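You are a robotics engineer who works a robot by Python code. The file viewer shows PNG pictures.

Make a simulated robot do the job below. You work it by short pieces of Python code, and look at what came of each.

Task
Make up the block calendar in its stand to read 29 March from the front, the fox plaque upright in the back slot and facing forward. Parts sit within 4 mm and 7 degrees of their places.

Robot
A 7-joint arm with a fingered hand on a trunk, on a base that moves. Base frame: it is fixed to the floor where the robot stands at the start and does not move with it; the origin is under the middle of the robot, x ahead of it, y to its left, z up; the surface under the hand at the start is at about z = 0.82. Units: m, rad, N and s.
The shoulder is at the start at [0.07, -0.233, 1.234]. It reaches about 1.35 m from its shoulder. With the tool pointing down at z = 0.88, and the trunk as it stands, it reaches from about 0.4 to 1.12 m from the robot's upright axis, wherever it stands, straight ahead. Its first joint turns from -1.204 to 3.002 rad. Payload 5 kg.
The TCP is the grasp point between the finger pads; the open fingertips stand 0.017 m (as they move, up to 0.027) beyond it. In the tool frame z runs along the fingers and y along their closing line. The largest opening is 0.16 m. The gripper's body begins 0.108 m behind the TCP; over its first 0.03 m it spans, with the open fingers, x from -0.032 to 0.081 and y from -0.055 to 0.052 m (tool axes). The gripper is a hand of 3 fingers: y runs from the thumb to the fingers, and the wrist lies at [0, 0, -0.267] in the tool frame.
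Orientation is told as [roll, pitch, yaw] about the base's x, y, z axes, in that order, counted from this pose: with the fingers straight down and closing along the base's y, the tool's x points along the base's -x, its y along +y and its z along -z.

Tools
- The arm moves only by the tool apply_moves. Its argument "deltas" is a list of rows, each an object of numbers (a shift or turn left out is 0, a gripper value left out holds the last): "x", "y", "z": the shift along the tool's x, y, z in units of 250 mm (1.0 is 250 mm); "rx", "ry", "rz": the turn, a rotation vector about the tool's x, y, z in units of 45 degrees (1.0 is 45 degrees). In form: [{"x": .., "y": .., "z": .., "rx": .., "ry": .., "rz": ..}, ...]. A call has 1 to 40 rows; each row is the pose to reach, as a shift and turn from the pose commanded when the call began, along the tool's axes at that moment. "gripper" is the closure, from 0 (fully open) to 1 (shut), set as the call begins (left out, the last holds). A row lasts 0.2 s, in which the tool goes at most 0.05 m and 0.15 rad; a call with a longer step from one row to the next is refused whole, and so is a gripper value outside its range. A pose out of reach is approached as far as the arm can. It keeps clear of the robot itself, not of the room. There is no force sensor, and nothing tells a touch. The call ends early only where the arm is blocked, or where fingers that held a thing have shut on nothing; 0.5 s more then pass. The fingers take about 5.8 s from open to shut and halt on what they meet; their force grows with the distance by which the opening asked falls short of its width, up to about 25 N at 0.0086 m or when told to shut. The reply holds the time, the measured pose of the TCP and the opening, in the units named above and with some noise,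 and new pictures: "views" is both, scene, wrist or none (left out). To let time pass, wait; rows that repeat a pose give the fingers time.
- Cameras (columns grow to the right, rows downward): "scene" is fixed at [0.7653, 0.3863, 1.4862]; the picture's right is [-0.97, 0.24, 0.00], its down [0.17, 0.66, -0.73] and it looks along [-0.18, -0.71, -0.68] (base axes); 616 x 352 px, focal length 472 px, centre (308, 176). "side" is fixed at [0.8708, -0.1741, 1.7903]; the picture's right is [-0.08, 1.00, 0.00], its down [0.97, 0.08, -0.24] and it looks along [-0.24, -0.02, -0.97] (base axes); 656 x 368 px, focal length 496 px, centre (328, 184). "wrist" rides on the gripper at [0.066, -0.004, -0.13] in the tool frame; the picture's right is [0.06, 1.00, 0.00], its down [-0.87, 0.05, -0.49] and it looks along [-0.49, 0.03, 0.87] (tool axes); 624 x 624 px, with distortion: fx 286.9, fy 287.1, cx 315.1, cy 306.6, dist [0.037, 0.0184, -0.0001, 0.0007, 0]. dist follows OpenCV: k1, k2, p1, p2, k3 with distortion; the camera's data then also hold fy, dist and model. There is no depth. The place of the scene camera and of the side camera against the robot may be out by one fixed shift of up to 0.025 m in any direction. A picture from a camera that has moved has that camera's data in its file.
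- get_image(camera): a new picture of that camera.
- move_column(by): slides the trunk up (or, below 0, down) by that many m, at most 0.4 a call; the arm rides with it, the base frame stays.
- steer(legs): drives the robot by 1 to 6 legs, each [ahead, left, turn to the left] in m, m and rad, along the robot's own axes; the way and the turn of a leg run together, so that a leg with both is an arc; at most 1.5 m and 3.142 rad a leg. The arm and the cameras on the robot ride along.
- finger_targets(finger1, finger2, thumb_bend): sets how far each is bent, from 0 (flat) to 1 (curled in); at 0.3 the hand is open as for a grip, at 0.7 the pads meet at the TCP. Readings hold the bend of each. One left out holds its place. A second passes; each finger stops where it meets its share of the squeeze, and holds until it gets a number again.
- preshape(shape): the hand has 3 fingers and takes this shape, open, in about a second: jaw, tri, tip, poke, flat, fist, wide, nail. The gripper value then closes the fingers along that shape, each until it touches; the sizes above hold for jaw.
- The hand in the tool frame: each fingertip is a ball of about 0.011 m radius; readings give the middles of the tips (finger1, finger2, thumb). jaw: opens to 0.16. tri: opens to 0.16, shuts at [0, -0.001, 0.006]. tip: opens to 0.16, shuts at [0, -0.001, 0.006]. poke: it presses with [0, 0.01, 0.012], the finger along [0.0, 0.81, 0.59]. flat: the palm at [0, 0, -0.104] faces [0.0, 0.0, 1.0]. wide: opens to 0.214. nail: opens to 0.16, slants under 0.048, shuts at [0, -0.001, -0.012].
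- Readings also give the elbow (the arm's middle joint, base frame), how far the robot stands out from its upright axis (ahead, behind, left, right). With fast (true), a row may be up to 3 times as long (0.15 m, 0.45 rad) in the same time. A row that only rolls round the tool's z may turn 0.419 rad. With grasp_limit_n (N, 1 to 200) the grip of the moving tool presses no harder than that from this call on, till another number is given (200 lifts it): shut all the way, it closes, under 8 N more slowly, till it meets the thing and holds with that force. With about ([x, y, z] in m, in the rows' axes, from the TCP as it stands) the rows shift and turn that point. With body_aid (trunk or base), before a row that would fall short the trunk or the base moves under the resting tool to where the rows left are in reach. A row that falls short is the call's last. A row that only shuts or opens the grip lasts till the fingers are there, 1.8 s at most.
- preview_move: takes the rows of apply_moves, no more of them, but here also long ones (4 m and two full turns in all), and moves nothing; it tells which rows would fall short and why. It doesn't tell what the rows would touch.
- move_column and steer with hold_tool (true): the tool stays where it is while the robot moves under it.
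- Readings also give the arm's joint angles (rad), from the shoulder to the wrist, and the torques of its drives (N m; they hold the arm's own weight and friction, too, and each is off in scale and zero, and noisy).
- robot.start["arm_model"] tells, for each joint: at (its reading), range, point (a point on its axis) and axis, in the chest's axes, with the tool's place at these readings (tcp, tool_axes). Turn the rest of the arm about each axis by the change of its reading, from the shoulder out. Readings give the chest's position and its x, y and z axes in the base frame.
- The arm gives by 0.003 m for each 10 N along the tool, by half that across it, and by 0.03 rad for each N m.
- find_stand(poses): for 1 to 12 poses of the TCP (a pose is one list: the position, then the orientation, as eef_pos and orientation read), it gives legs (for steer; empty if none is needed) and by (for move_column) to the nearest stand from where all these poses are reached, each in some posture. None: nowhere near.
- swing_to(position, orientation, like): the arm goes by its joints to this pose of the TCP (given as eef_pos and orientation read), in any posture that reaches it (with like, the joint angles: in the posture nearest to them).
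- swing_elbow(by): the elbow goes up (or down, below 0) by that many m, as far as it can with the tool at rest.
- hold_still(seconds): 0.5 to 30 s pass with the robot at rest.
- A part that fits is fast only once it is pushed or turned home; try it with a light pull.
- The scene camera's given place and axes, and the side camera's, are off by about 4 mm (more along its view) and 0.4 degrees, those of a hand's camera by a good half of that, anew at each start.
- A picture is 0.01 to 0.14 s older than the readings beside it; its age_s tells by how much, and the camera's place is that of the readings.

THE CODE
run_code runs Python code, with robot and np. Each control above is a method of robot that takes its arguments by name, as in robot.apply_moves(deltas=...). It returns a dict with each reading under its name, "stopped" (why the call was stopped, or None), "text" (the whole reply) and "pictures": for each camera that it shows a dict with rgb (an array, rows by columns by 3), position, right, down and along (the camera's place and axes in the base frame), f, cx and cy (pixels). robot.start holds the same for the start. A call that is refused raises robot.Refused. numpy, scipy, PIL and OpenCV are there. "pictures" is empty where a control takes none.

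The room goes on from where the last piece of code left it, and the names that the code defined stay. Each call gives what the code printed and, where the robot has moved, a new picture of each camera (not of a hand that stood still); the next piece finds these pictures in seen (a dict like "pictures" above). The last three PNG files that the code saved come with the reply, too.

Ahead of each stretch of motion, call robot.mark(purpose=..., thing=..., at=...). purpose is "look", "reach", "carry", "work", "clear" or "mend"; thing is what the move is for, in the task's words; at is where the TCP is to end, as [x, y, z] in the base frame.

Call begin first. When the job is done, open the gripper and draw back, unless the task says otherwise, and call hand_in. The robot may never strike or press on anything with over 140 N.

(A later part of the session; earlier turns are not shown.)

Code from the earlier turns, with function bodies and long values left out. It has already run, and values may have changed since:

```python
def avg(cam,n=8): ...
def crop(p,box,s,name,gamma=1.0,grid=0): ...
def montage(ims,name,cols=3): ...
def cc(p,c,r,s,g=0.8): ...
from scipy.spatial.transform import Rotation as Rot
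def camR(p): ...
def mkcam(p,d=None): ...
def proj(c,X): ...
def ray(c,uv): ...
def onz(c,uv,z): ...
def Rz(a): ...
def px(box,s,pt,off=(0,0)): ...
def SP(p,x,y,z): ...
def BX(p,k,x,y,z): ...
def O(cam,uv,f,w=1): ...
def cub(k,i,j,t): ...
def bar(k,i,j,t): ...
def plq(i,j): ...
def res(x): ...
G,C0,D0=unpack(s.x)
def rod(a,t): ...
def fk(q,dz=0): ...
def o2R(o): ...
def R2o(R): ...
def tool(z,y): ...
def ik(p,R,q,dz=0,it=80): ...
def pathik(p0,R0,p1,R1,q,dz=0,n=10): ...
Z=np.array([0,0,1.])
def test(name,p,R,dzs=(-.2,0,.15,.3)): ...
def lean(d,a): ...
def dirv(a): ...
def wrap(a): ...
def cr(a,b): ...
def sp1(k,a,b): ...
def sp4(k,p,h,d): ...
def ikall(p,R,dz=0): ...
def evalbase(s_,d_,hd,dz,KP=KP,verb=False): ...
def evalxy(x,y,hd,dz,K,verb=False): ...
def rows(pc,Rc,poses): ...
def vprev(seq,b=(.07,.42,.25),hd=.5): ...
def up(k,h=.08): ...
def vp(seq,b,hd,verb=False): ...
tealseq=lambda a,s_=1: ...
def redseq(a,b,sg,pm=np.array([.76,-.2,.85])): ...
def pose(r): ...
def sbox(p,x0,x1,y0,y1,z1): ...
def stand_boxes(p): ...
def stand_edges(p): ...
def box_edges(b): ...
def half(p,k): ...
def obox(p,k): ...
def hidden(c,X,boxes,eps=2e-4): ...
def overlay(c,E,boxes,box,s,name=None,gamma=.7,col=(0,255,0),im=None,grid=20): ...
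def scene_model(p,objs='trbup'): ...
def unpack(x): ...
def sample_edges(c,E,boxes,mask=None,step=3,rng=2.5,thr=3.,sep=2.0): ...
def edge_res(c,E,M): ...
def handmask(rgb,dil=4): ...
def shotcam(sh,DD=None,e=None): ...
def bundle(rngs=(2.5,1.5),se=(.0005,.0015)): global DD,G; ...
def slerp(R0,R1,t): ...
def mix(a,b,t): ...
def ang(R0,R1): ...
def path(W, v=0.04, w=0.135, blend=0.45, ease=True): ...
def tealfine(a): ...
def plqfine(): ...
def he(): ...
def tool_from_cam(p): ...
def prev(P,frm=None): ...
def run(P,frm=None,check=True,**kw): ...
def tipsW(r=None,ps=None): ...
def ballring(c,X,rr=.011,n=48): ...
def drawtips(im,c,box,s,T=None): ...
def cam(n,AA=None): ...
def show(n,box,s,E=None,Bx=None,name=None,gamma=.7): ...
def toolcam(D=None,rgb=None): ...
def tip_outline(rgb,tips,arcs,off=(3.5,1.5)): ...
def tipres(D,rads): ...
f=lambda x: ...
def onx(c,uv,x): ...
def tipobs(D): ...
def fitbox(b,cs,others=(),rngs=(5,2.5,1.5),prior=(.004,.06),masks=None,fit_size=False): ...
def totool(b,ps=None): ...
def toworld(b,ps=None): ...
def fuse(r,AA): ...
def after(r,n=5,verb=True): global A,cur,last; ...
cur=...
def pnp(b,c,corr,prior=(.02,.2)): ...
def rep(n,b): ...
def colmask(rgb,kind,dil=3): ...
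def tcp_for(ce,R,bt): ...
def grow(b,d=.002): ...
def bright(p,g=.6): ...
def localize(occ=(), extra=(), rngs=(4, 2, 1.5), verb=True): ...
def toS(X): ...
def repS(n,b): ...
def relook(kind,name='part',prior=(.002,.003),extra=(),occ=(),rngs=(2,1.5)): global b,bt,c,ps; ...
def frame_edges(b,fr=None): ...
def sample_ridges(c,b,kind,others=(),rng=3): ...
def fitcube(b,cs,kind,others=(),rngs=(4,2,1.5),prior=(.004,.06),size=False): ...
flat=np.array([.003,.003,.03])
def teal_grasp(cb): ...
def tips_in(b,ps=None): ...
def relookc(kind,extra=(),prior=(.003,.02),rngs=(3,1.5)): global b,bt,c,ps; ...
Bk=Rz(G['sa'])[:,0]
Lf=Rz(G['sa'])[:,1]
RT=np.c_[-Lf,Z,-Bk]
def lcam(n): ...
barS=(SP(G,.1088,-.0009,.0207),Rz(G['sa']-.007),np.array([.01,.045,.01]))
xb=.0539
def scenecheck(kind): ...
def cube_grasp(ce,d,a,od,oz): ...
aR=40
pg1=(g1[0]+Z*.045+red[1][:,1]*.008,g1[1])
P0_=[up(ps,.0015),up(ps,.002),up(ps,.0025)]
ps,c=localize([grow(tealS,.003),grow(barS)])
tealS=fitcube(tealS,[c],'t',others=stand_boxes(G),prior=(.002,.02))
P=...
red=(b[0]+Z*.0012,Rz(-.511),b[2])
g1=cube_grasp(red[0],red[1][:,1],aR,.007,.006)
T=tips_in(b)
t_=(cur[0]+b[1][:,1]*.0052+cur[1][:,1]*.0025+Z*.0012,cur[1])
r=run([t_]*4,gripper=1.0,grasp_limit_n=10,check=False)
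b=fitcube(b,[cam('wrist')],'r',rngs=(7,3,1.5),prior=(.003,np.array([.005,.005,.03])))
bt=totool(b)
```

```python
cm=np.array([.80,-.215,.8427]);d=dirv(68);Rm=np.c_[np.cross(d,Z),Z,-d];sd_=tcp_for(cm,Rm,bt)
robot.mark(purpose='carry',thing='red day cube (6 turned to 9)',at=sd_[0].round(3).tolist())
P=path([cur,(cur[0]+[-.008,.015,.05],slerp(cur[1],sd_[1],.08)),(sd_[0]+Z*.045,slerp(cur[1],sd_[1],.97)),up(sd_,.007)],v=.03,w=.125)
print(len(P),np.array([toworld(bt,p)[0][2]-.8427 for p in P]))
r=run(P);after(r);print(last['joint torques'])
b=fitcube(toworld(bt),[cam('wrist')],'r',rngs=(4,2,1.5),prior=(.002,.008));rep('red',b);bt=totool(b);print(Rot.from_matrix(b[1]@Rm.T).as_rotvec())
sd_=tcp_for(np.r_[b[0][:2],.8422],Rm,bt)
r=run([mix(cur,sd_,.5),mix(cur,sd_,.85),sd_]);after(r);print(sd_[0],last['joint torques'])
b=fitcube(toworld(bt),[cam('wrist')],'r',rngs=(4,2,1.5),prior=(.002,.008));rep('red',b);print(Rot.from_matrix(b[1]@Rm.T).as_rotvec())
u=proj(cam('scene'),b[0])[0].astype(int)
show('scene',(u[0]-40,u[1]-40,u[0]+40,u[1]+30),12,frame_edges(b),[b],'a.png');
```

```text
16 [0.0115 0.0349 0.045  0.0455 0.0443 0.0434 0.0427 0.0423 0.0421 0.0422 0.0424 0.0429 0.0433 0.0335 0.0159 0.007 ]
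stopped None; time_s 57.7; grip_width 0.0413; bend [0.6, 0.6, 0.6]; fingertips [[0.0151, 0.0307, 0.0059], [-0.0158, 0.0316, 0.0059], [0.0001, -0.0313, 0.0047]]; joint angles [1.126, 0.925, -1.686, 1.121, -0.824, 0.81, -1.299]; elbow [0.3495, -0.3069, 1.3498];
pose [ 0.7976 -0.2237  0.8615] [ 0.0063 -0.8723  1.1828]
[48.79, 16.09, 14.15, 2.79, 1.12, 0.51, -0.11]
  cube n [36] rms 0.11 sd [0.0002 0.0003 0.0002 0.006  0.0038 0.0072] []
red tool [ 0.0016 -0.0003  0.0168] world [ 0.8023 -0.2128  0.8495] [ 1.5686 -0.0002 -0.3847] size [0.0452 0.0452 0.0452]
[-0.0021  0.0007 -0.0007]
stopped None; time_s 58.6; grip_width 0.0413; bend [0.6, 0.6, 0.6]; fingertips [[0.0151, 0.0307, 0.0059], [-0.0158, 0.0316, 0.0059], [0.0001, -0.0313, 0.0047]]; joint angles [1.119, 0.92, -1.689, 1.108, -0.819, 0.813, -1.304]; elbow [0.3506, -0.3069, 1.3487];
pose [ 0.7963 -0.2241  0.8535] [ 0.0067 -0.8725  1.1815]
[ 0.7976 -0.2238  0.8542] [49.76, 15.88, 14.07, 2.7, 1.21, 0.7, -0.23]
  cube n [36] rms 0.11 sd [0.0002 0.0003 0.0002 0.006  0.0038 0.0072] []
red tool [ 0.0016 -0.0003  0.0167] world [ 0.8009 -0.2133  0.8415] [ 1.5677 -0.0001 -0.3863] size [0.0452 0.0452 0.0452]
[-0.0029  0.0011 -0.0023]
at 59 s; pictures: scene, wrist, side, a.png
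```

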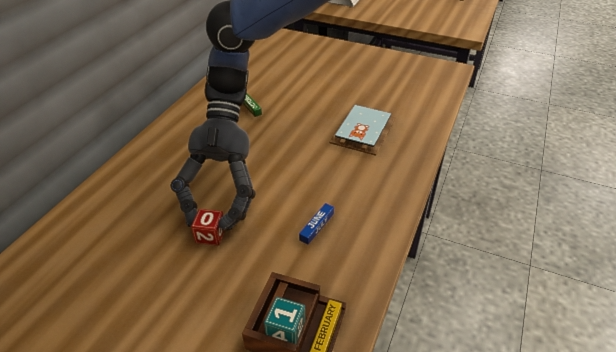

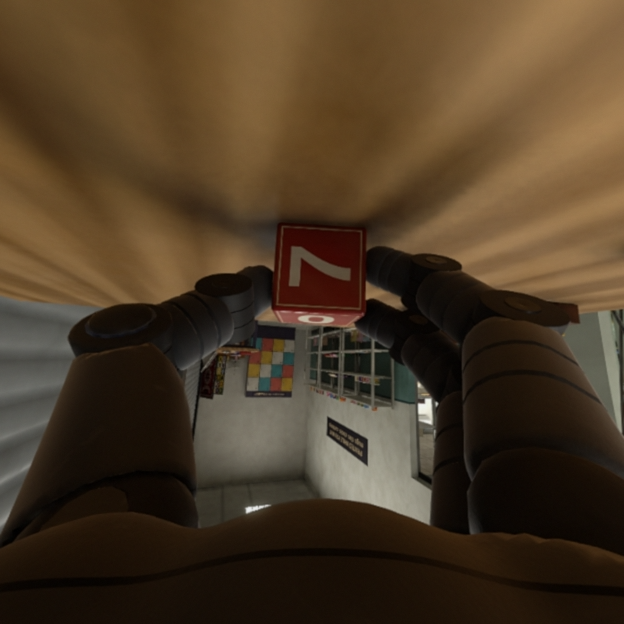

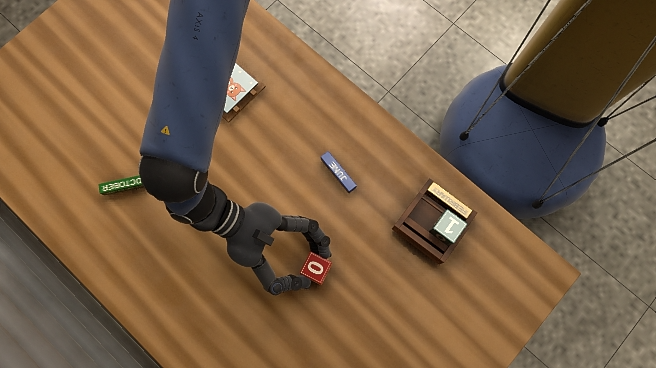

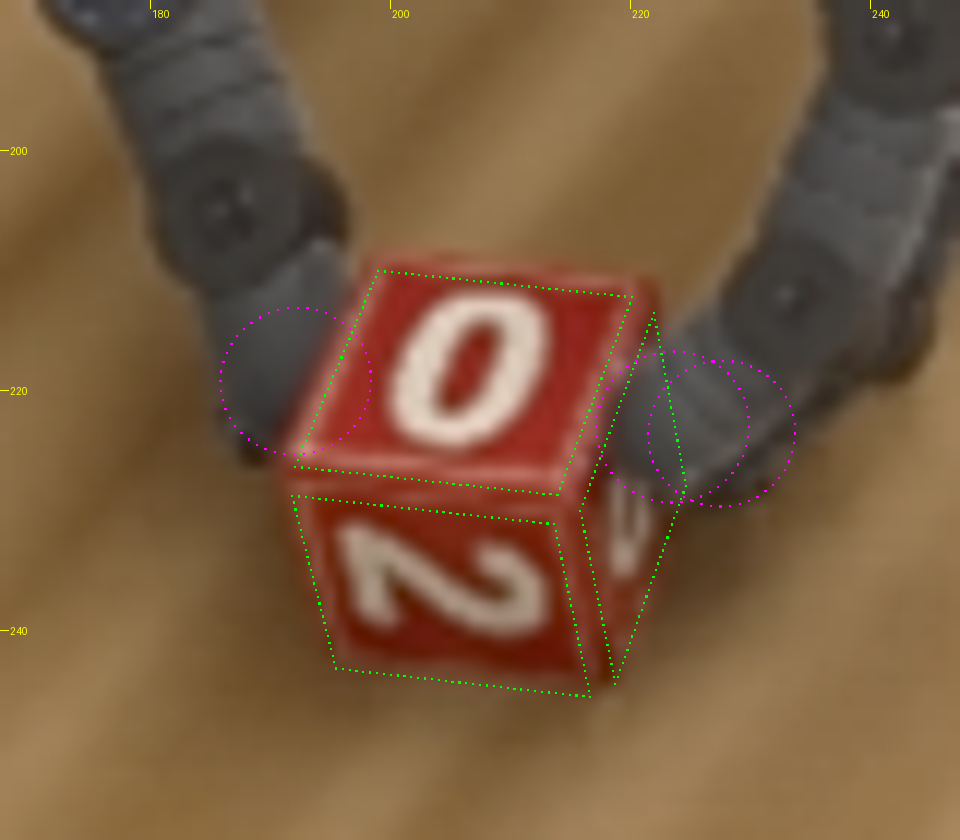

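```python
redM=(b[0]+Z*.001,Rm,b[2]);g2=cube_grasp(redM[0],d,50,.0128,.0055)
robot.mark(purpose='reach',thing='red day cube (6 turned to 9)',at=g2[0].round(3).tolist())
P=[cur,cur,up(cur,.001)]+path([up(cur,.001),up(mix(cur,g2,.2),.012),up(mix(cur,g2,.88),.012),g2],w=.135)
r=run(P,gripper=.57);after(r);print(g2[0],R2o(g2[1]))
b=fitcube(redM,[cam('wrist')],'r',rngs=(7,3,1.5),prior=(.003,flat));rep('red',b);T=tips_in(b);print(T)
show('wrist',(200,200,440,360),6,np.r_[box_edges(b),frame_edges(b)],[b],'a.png');
```

```text
stopped None; time_s 63.5; grip_width 0.0681; bend [0.53, 0.53, 0.53]; fingertips [[0.0157, 0.045, 0.0052], [-0.0156, 0.0456, 0.0062], [-0.0006, -0.0463, 0.0055]]; joint angles [1.457, 0.201, -2.461, 1.274, -1.468, -0.218, -0.354]; elbow [0.6802, -0.0785, 1.4211];
pose [ 0.806  -0.1971  0.8519] [0.0018 0.8712 1.1912]
[ 0.807  -0.1973  0.8516] [-0.      0.8727  1.1868]
  cube n [61] rms 0.14 sd [0.0001 0.0001 0.0002 0.0028 0.0026 0.0032] []
red tool [ 0.0026 -0.0016  0.0211] world [ 0.8008 -0.2142  0.8404] [ 1.5687  0.0003 -0.3852] size [0.0452 0.0452 0.0452]
[[-0.0466  0.0203 -0.0035]
 [-0.0473 -0.0043 -0.0229]
 [ 0.0447  0.0076 -0.0141]]
at 64 s; pictures: scene, wrist, side, a.png
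```

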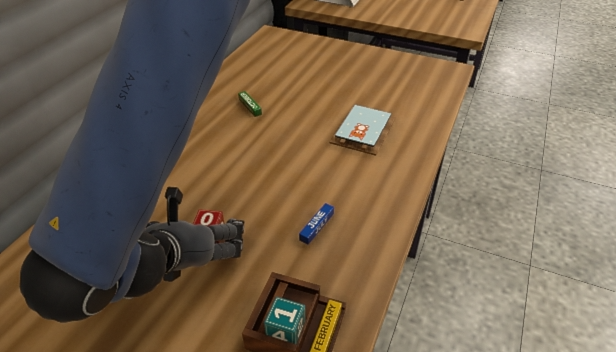

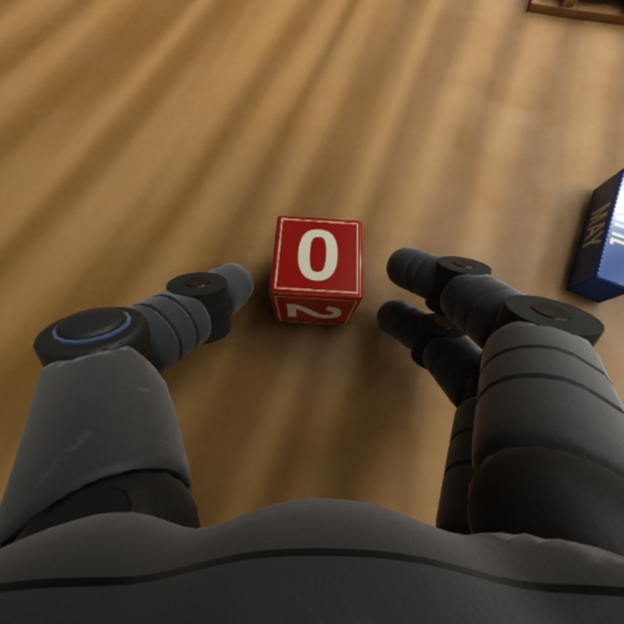

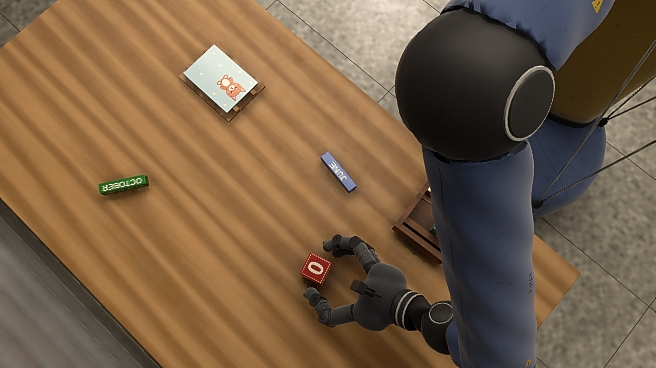

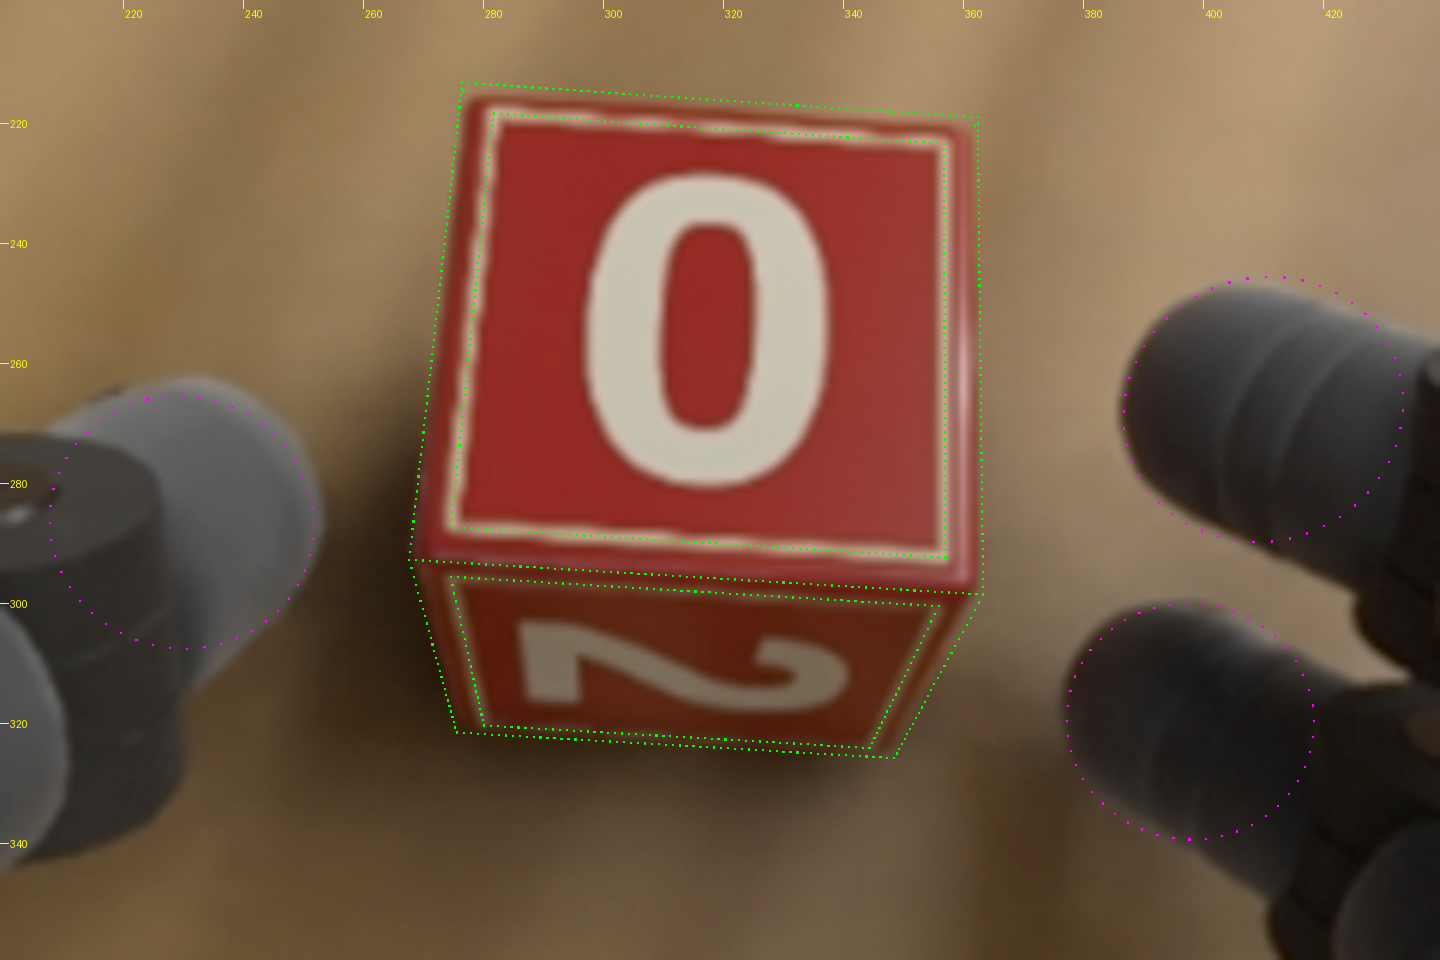

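```python
t_=(cur[0]-cur[1][:,1]*.001-Z*.0023-d*.0003,cur[1])
r=run([t_]*4,gripper=1.0,grasp_limit_n=10,check=False);after(r)
b=fitcube(b,[cam('wrist')],'r',rngs=(7,3,1.5),prior=(.003,np.array([.008,.008,.03])));rep('red',b);print(tips_in(b));bt=totool(b)
RT0=RT;RT=RR=np.c_[Bk,-Lf,-Z]
fin=tcp_for(SP(G,xb,-.0226,.0535),RR,bt);print(toS(tipsW(ps=fin)),toS(fin[0]+fin[1]@[.066,0,-.13]))
show('wrist',(200,200,440,360),6,np.r_[box_edges(b),frame_edges(b)],[b],'a.png');
```

```text
stopped None; time_s 64.8; grip_width 0.0402; bend [0.59, 0.59, 0.6]; fingertips [[0.0151, 0.0318, 0.0072], [-0.0152, 0.0315, 0.0071], [-0.0005, -0.0327, 0.0047]]; joint angles [1.452, 0.197, -2.461, 1.264, -1.466, -0.216, -0.36]; elbow [0.6817, -0.0805, 1.4201];
pose [ 0.8068 -0.1983  0.8506] [0.0043 0.8723 1.1906]
  cube n [63] rms 0.13 sd [0.0001 0.0001 0.0002 0.0033 0.0035 0.0035] []
red tool [ 0.0041 -0.0004  0.0187] world [ 0.8008 -0.2142  0.8417] [ 1.5675  0.0012 -0.3843] size [0.0452 0.0452 0.0452]
[[-0.0322  0.0158 -0.0017]
 [-0.0319 -0.0072 -0.0213]
 [ 0.0323  0.0054 -0.0137]]
[[ 0.0861 -0.0384  0.0552]
 [ 0.0858 -0.0154  0.0748]
 [ 0.0216 -0.028   0.0672]] [ 0.0541 -0.1658  0.1271]
at 65 s; pictures: scene, wrist, side, a.png
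```

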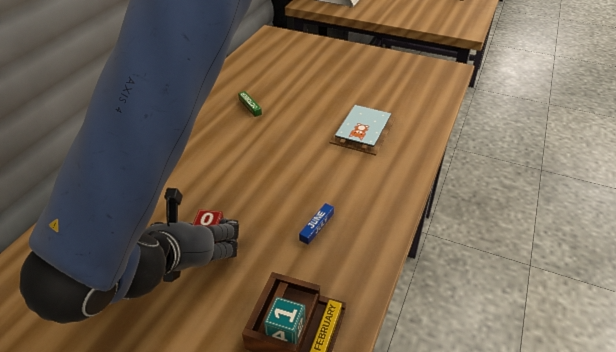

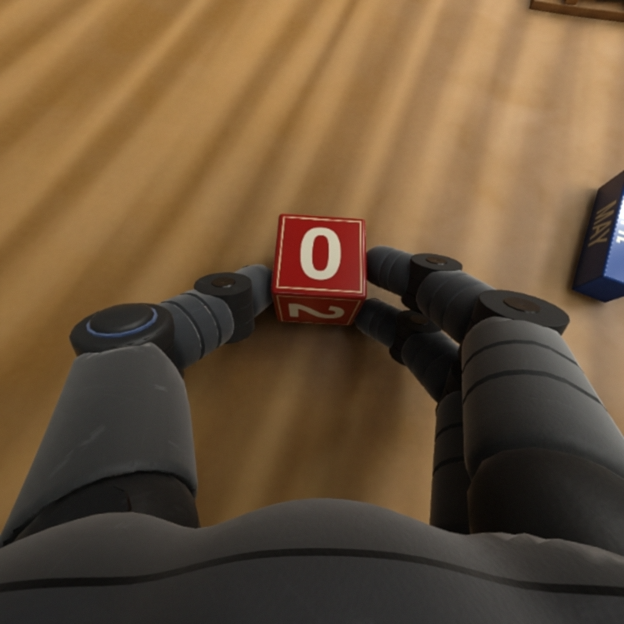

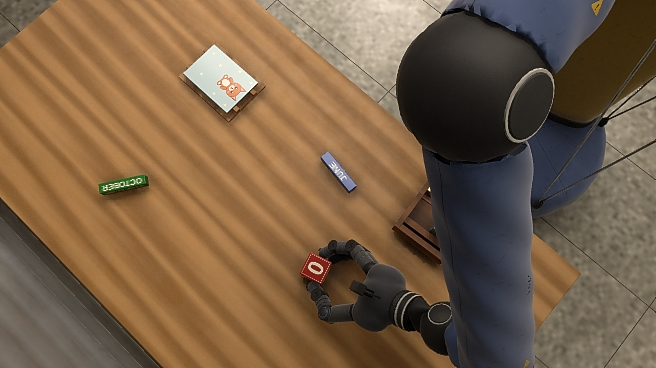

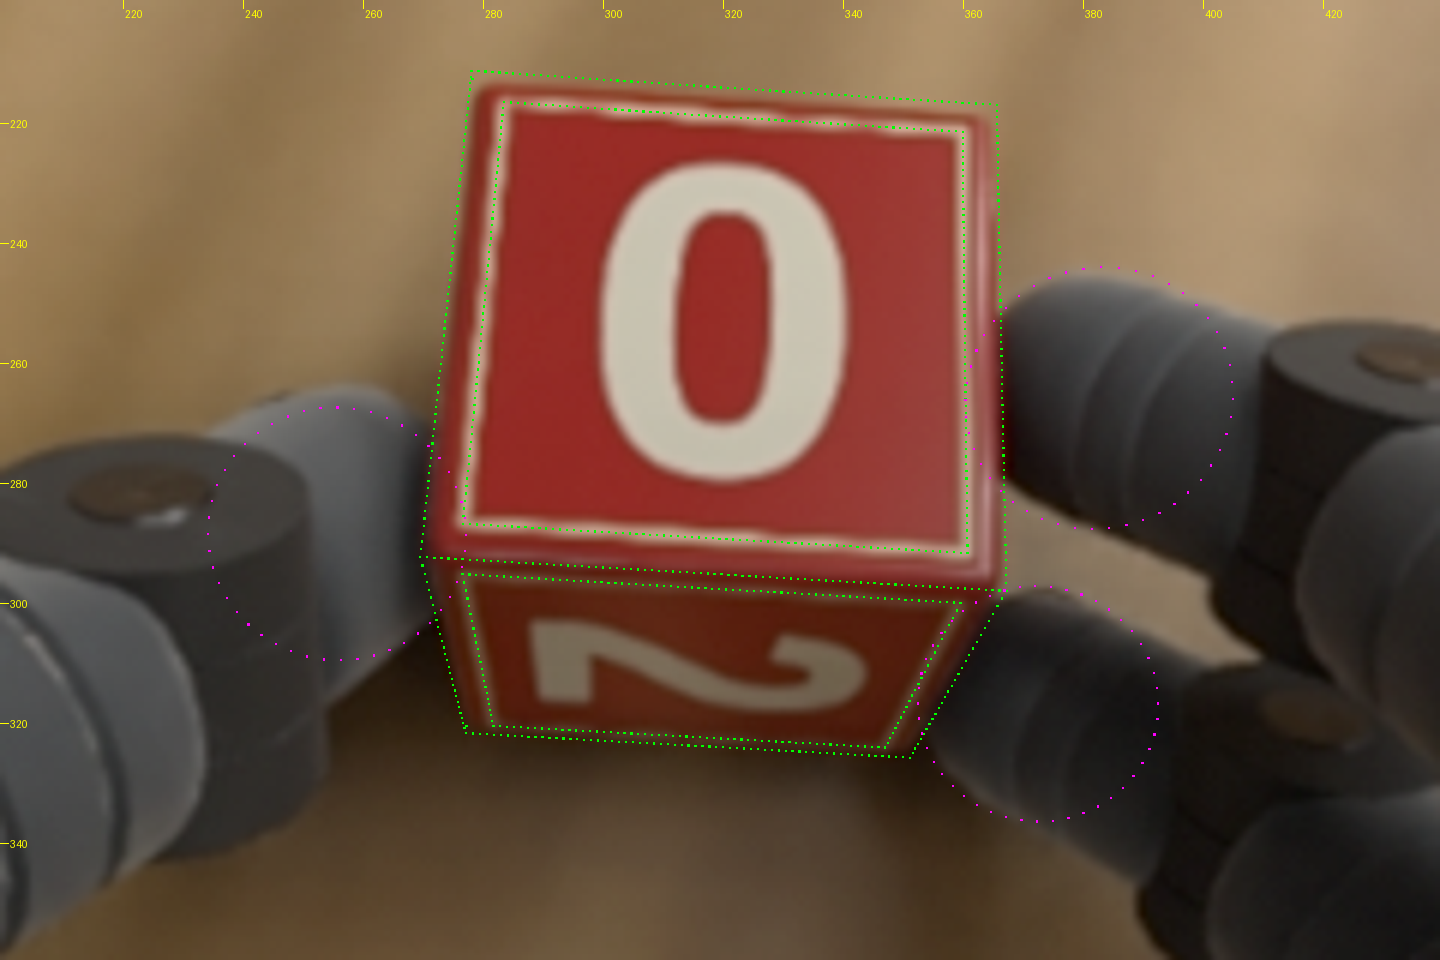

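```python
robot.mark(purpose='carry',thing='red day cube (6 turned to 9)',at=fin[0].round(3).tolist())
tgt=tcp_for(SP(G,xb-.001,-.0315,.079),RR,bt)
P=path([cur,(cur[0]+[-.008,.005,.075],slerp(cur[1],tgt[1],.15)),(tgt[0]+Z*.04-Lf*.008,slerp(cur[1],tgt[1],.98)),tgt],v=.032,w=.125)
print(len(P));print(toS([toworld(bt,p)[0] for p in P]));print(prev(P+[fin]))
r=run(P);after(r);print(tgt[0],R2o(tgt[1]))
relookc('r',[barS,tealS],rngs=(5,3,1.5));scenecheck('r')
tt=fitcube(tealS,[c],'t',others=stand_boxes(G)+[grow(b,.001)],prior=(.002,.01));print('teal',toS(tt[0]))
overlay(c,np.r_[frame_edges(b),stand_edges(G),box_edges(barS),frame_edges(tealS)],[b,barS,tealS]+stand_boxes(G),(180,90,480,350),5,'a.png',.6);
E=np.r_[frame_edges(b),frame_edges(tealS),stand_edges(G)];Bx=[b,barS,tealS]+stand_boxes(G)
montage([overlay(lcam('side'),E,Bx,(395,175,480,260),10),overlay(lcam('scene'),E,Bx,(250,255,335,345),10)],'b.png',2)
```

```text
16
[[-0.15   -0.1234  0.0343]
 [-0.1462 -0.1226  0.0606]
 [-0.1363 -0.1192  0.0821]
 [-0.1214 -0.1136  0.0914]
 [-0.1045 -0.1068  0.0952]
 [-0.0867 -0.0995  0.0969]
 [-0.069  -0.0921  0.0987]
 [-0.0512 -0.0846  0.1009]
 [-0.0334 -0.077   0.1033]
 [-0.0157 -0.0694  0.1059]
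 [ 0.002  -0.0618  0.1088]
 [ 0.0197 -0.0542  0.112 ]
 [ 0.0373 -0.0466  0.1151]
 [ 0.0521 -0.0378  0.1068]
 [ 0.0529 -0.0335  0.0883]
 [ 0.0529 -0.0315  0.079 ]]
every row is in reach
stopped None; time_s 68.5; grip_width 0.0414; bend [0.6, 0.6, 0.6]; fingertips [[0.0152, 0.0309, 0.006], [-0.0147, 0.0314, 0.0061], [0.0004, -0.0307, 0.005]]; joint angles [1.361, 1.199, -2.065, 1.963, -0.421, 0.159, -0.763]; elbow [0.2204, -0.3445, 1.4487];
pose [ 0.6726 -0.0334  0.9149] [-0.0063 -0.7082  1.0008]
[ 0.6745 -0.0323  0.9165] [-0.0011 -0.7018  0.9952]
  localize n 193 shift [-0.0007 -0.0005  0.0001] rot [-0.0003  0.0001  0.002 ]
  cube n [52] rms 0.12 sd [0.0002 0.0002 0.0002 0.0048 0.0041 0.0051] []
cube in stand [ 0.0545 -0.0346  0.0781] rot [ 0.008  -0.006  -0.0018]  in tool [ 0.0042 -0.0001  0.018 ]
[[ 0.0855 -0.0509  0.08  ]
 [ 0.0861 -0.0281  0.0993]
 [ 0.0239 -0.0401  0.0905]]
scene says shift 42 [-0.0005 -0.0003]
  cube n [0] rms 0.0 sd [0.002 0.002 0.002 0.01  0.01  0.01 ] []
teal [0.054  0.0241 0.0532]
at 69 s; pictures: scene, wrist, side, a.png, b.png
```

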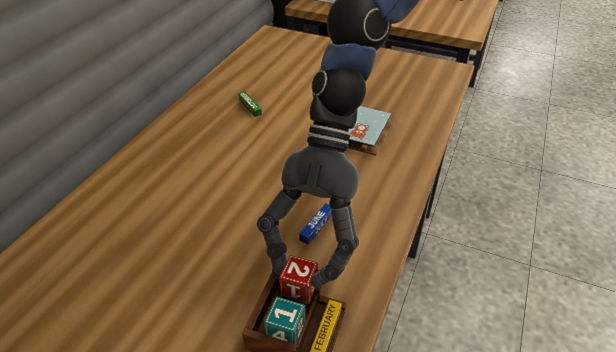

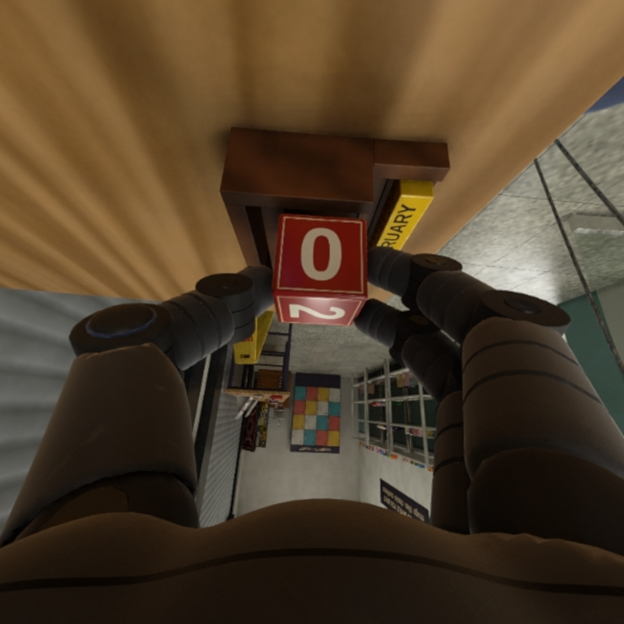

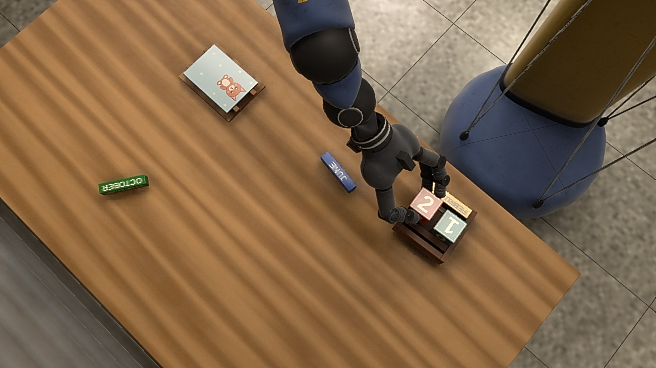

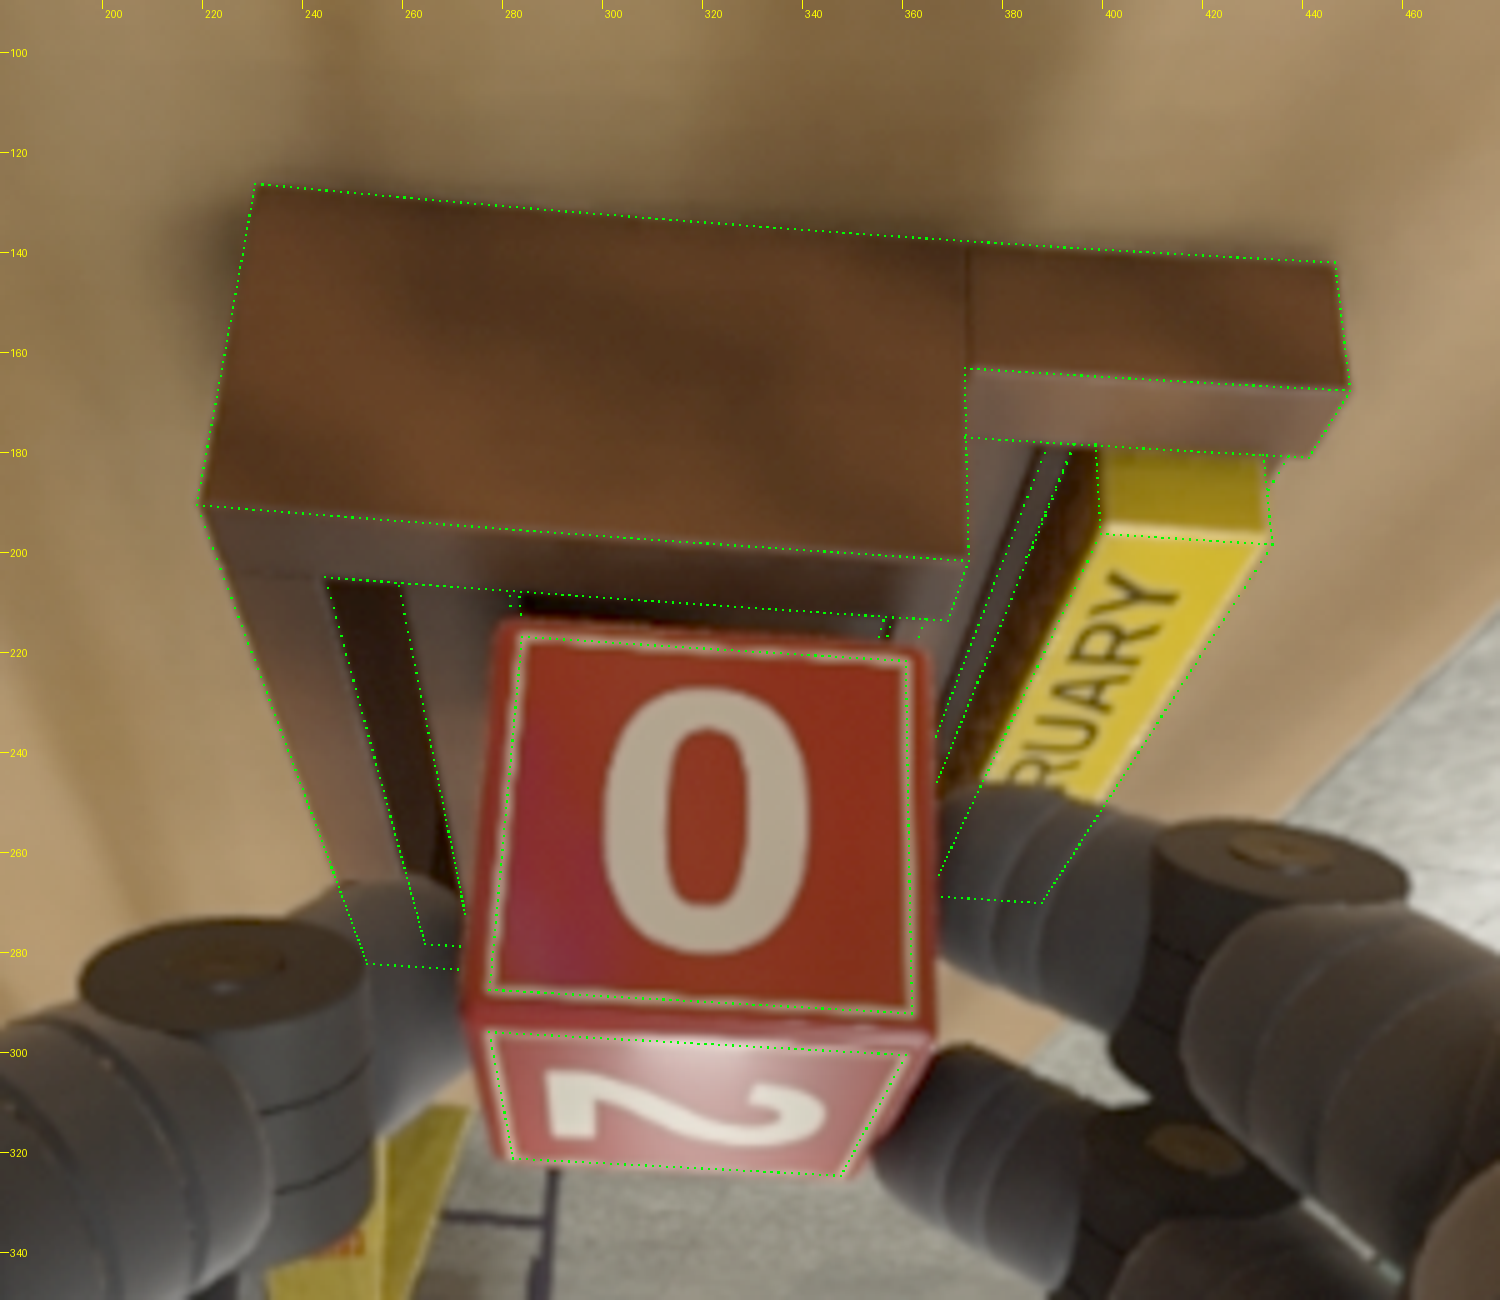

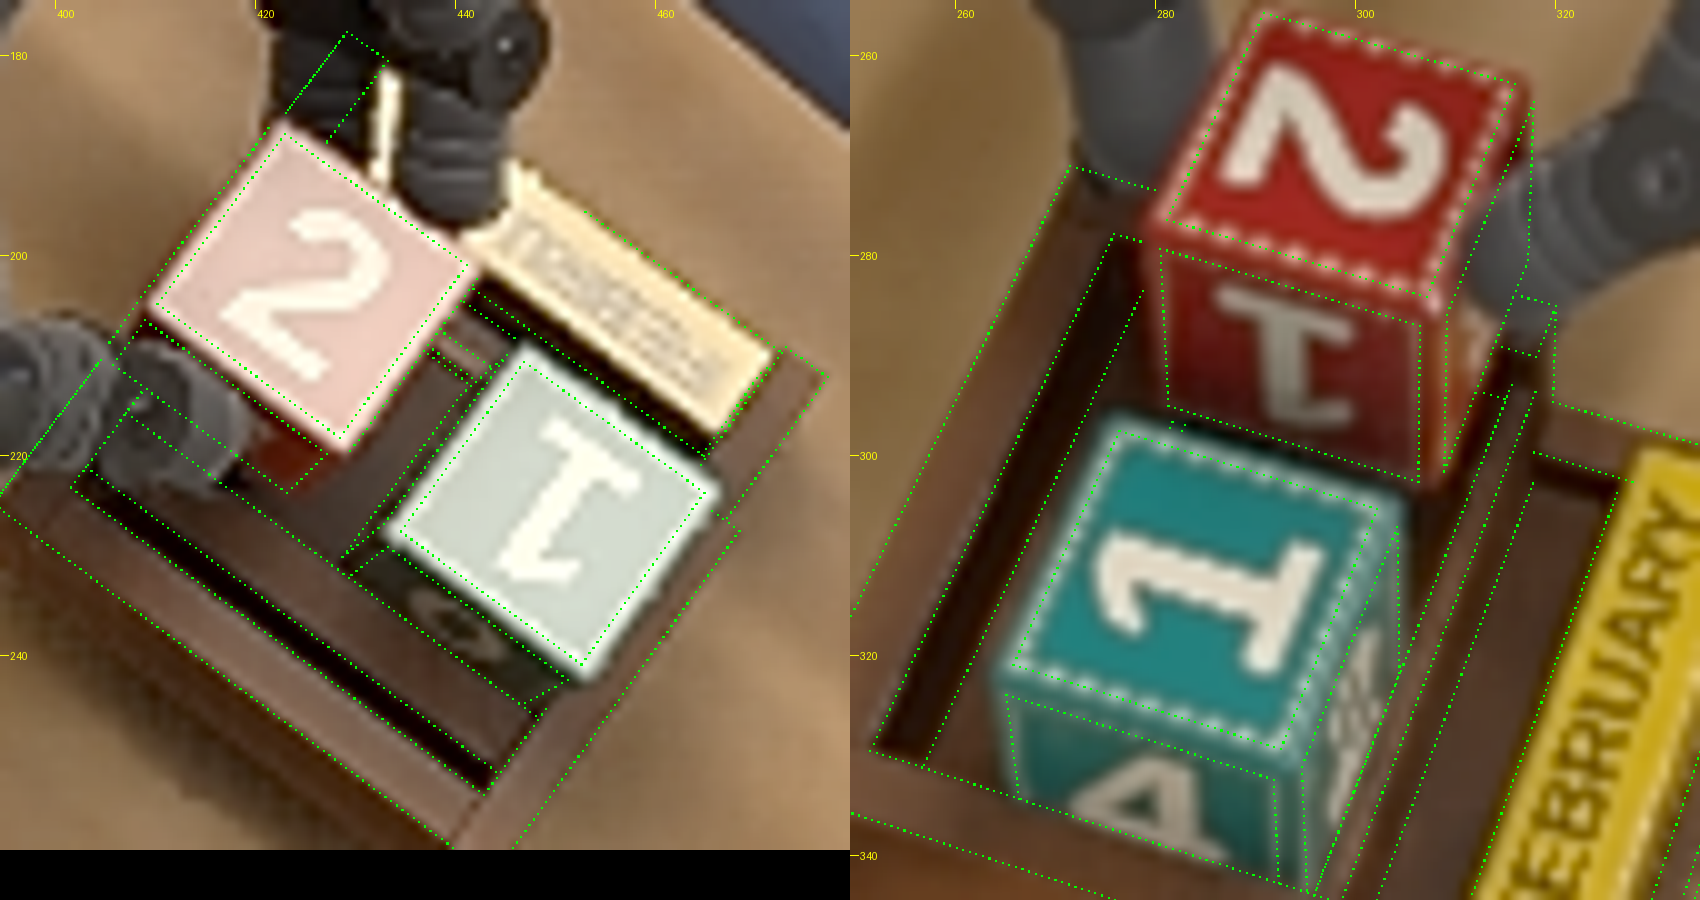

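```python
tgt=tcp_for(SP(G,.0542,-.0235,.0705),RR,bt)
r=run([mix(ps,tgt,.4),mix(ps,tgt,.8),tgt],frm=ps);after(r);relookc('r',[barS,tealS]);scenecheck('r');print(last['joint torques'])
e=toS(b[0])
if abs(e[1]+.0224)<.0011:
    tgt=tcp_for(SP(G,.0542,-.0224,.0628),RR,bt)
    r=run([mix(ps,tgt,.45),mix(ps,tgt,.8),tgt],frm=ps);after(r);relookc('r',[barS,tealS]);scenecheck('r');print(last['joint torques'])
overlay(c,np.r_[frame_edges(b),stand_edges(G)],[b,barS,tealS]+stand_boxes(G),(190,150,470,340),5,'a.png',.6);
```

```text
stopped None; time_s 69.5; grip_width 0.0414; bend [0.6, 0.6, 0.6]; fingertips [[0.0152, 0.0309, 0.006], [-0.0147, 0.0314, 0.0061], [0.0004, -0.0307, 0.005]]; joint angles [1.353, 1.173, -2.059, 1.955, -0.424, 0.143, -0.745]; elbow [0.2373, -0.3442, 1.4436];
pose [ 0.6809 -0.0248  0.9077] [ 0.0005 -0.6973  0.9975]
  localize n 207 shift [-0.0013 -0.0008  0.0017] rot [0.0037 0.0007 0.0021]
  cube n [52] rms 0.13 sd [0.0002 0.0002 0.0002 0.0048 0.0041 0.005 ] []
cube in stand [ 0.0527 -0.0238  0.0724] rot [-0.0073 -0.0012 -0.0009]  in tool [ 0.0042 -0.0001  0.018 ]
[[ 0.0836 -0.04    0.0746]
 [ 0.0842 -0.017   0.0937]
 [ 0.0221 -0.029   0.0847]]
scene says shift 42 [-0.0006 -0.0004]
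[36.87, 7.66, 14.49, 5.21, 2.61, -0.03, -0.21]
at 70 s; pictures: scene, wrist, side, a.png
```

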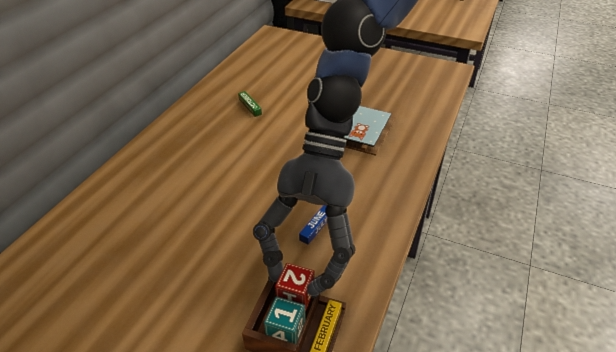

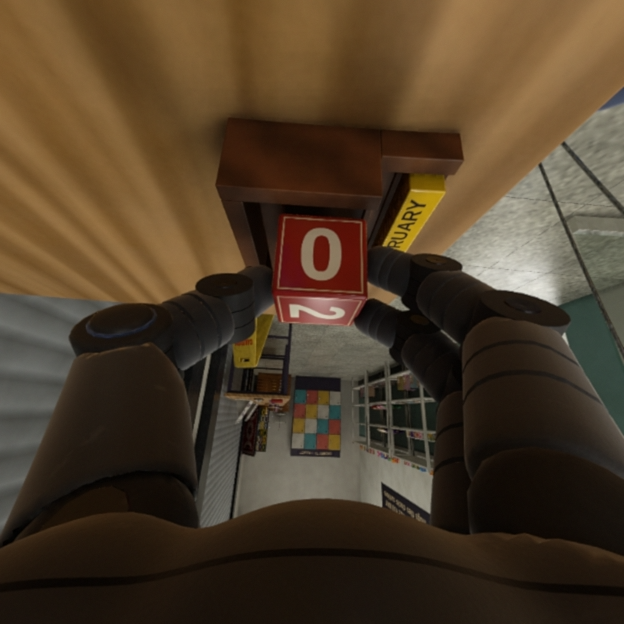

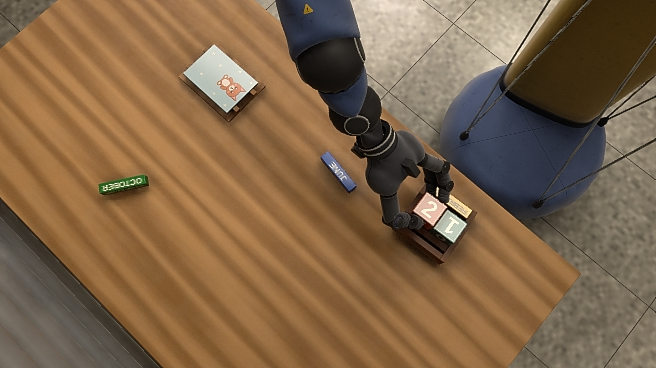

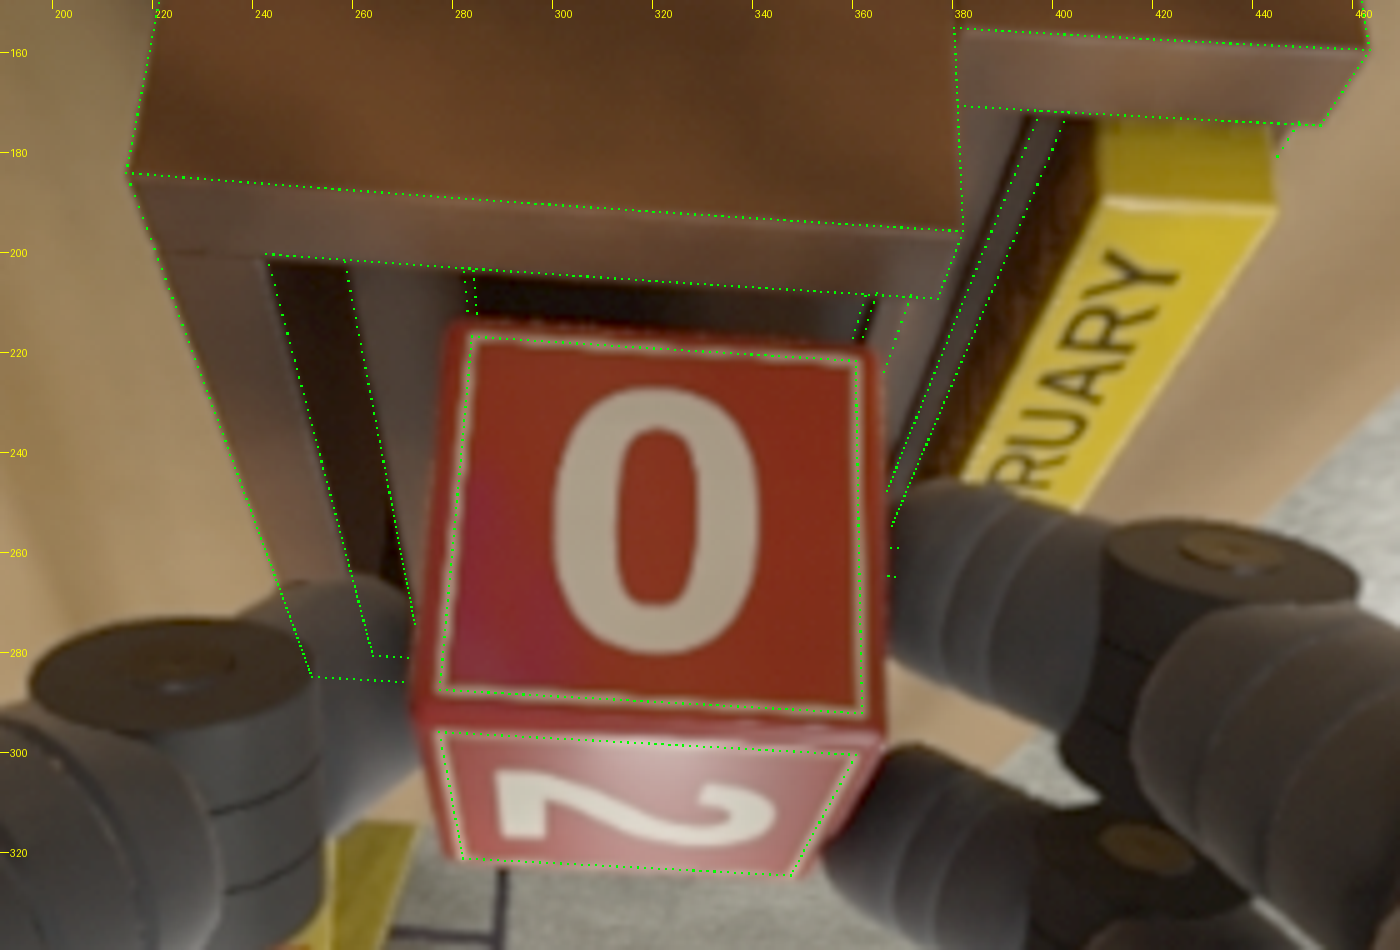

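```python
m=tcp_for(SP(G,.054,-.0221,.0705),RR,bt);tgt=tcp_for(SP(G,.054,-.0221,.0628),RR,bt)
r=run([m,mix(m,tgt,.3),mix(m,tgt,.7),tgt],frm=ps);after(r);relookc('r',[barS,tealS]);scenecheck('r');print(last['joint torques'])
e=toS(b[0])
if abs(e[0]-.0541)<.0005 and e[2]<.0645:
    tgt=tcp_for(SP(G,.0541,-.0224,.0532),RR,bt)
    r=run([mix(ps,tgt,t) for t in(.3,.6,.85,1)],frm=ps);after(r);relookc('r',[barS,tealS]);scenecheck('r');print(last['joint torques'])
overlay(c,np.r_[frame_edges(b),stand_edges(G)],[b,barS,tealS]+stand_boxes(G),(190,150,470,340),5,'a.png',.6);
```

```text
stopped None; time_s 70.6; grip_width 0.0414; bend [0.6, 0.6, 0.6]; fingertips [[0.0152, 0.0309, 0.006], [-0.0147, 0.0314, 0.0061], [0.0004, -0.0307, 0.005]]; joint angles [1.349, 1.162, -2.084, 1.943, -0.393, 0.152, -0.749]; elbow [0.2383, -0.3426, 1.444];
pose [ 0.6792 -0.0224  0.898 ] [ 0.0077 -0.7066  0.9931]
  localize n 221 shift [-0.0008 -0.0006  0.001 ] rot [0.0019 0.0017 0.0024]
  cube n [41] rms 0.09 sd [0.0002 0.0003 0.0004 0.0122 0.0076 0.0066] []
cube in stand [ 0.0552 -0.0219  0.0622] rot [0.0083 0.0056 0.002 ]  in tool [ 0.0041 -0.0001  0.0179]
[[ 0.0861 -0.0383  0.0643]
 [ 0.0866 -0.0155  0.0836]
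 [ 0.0245 -0.0273  0.0741]]
scene says shift 32 [-0.0002 -0.0003]
[37.09, 6.66, 15.35, 7.42, 2.2, 0.25, -0.26]
at 71 s; pictures: scene, wrist, side, a.png
```

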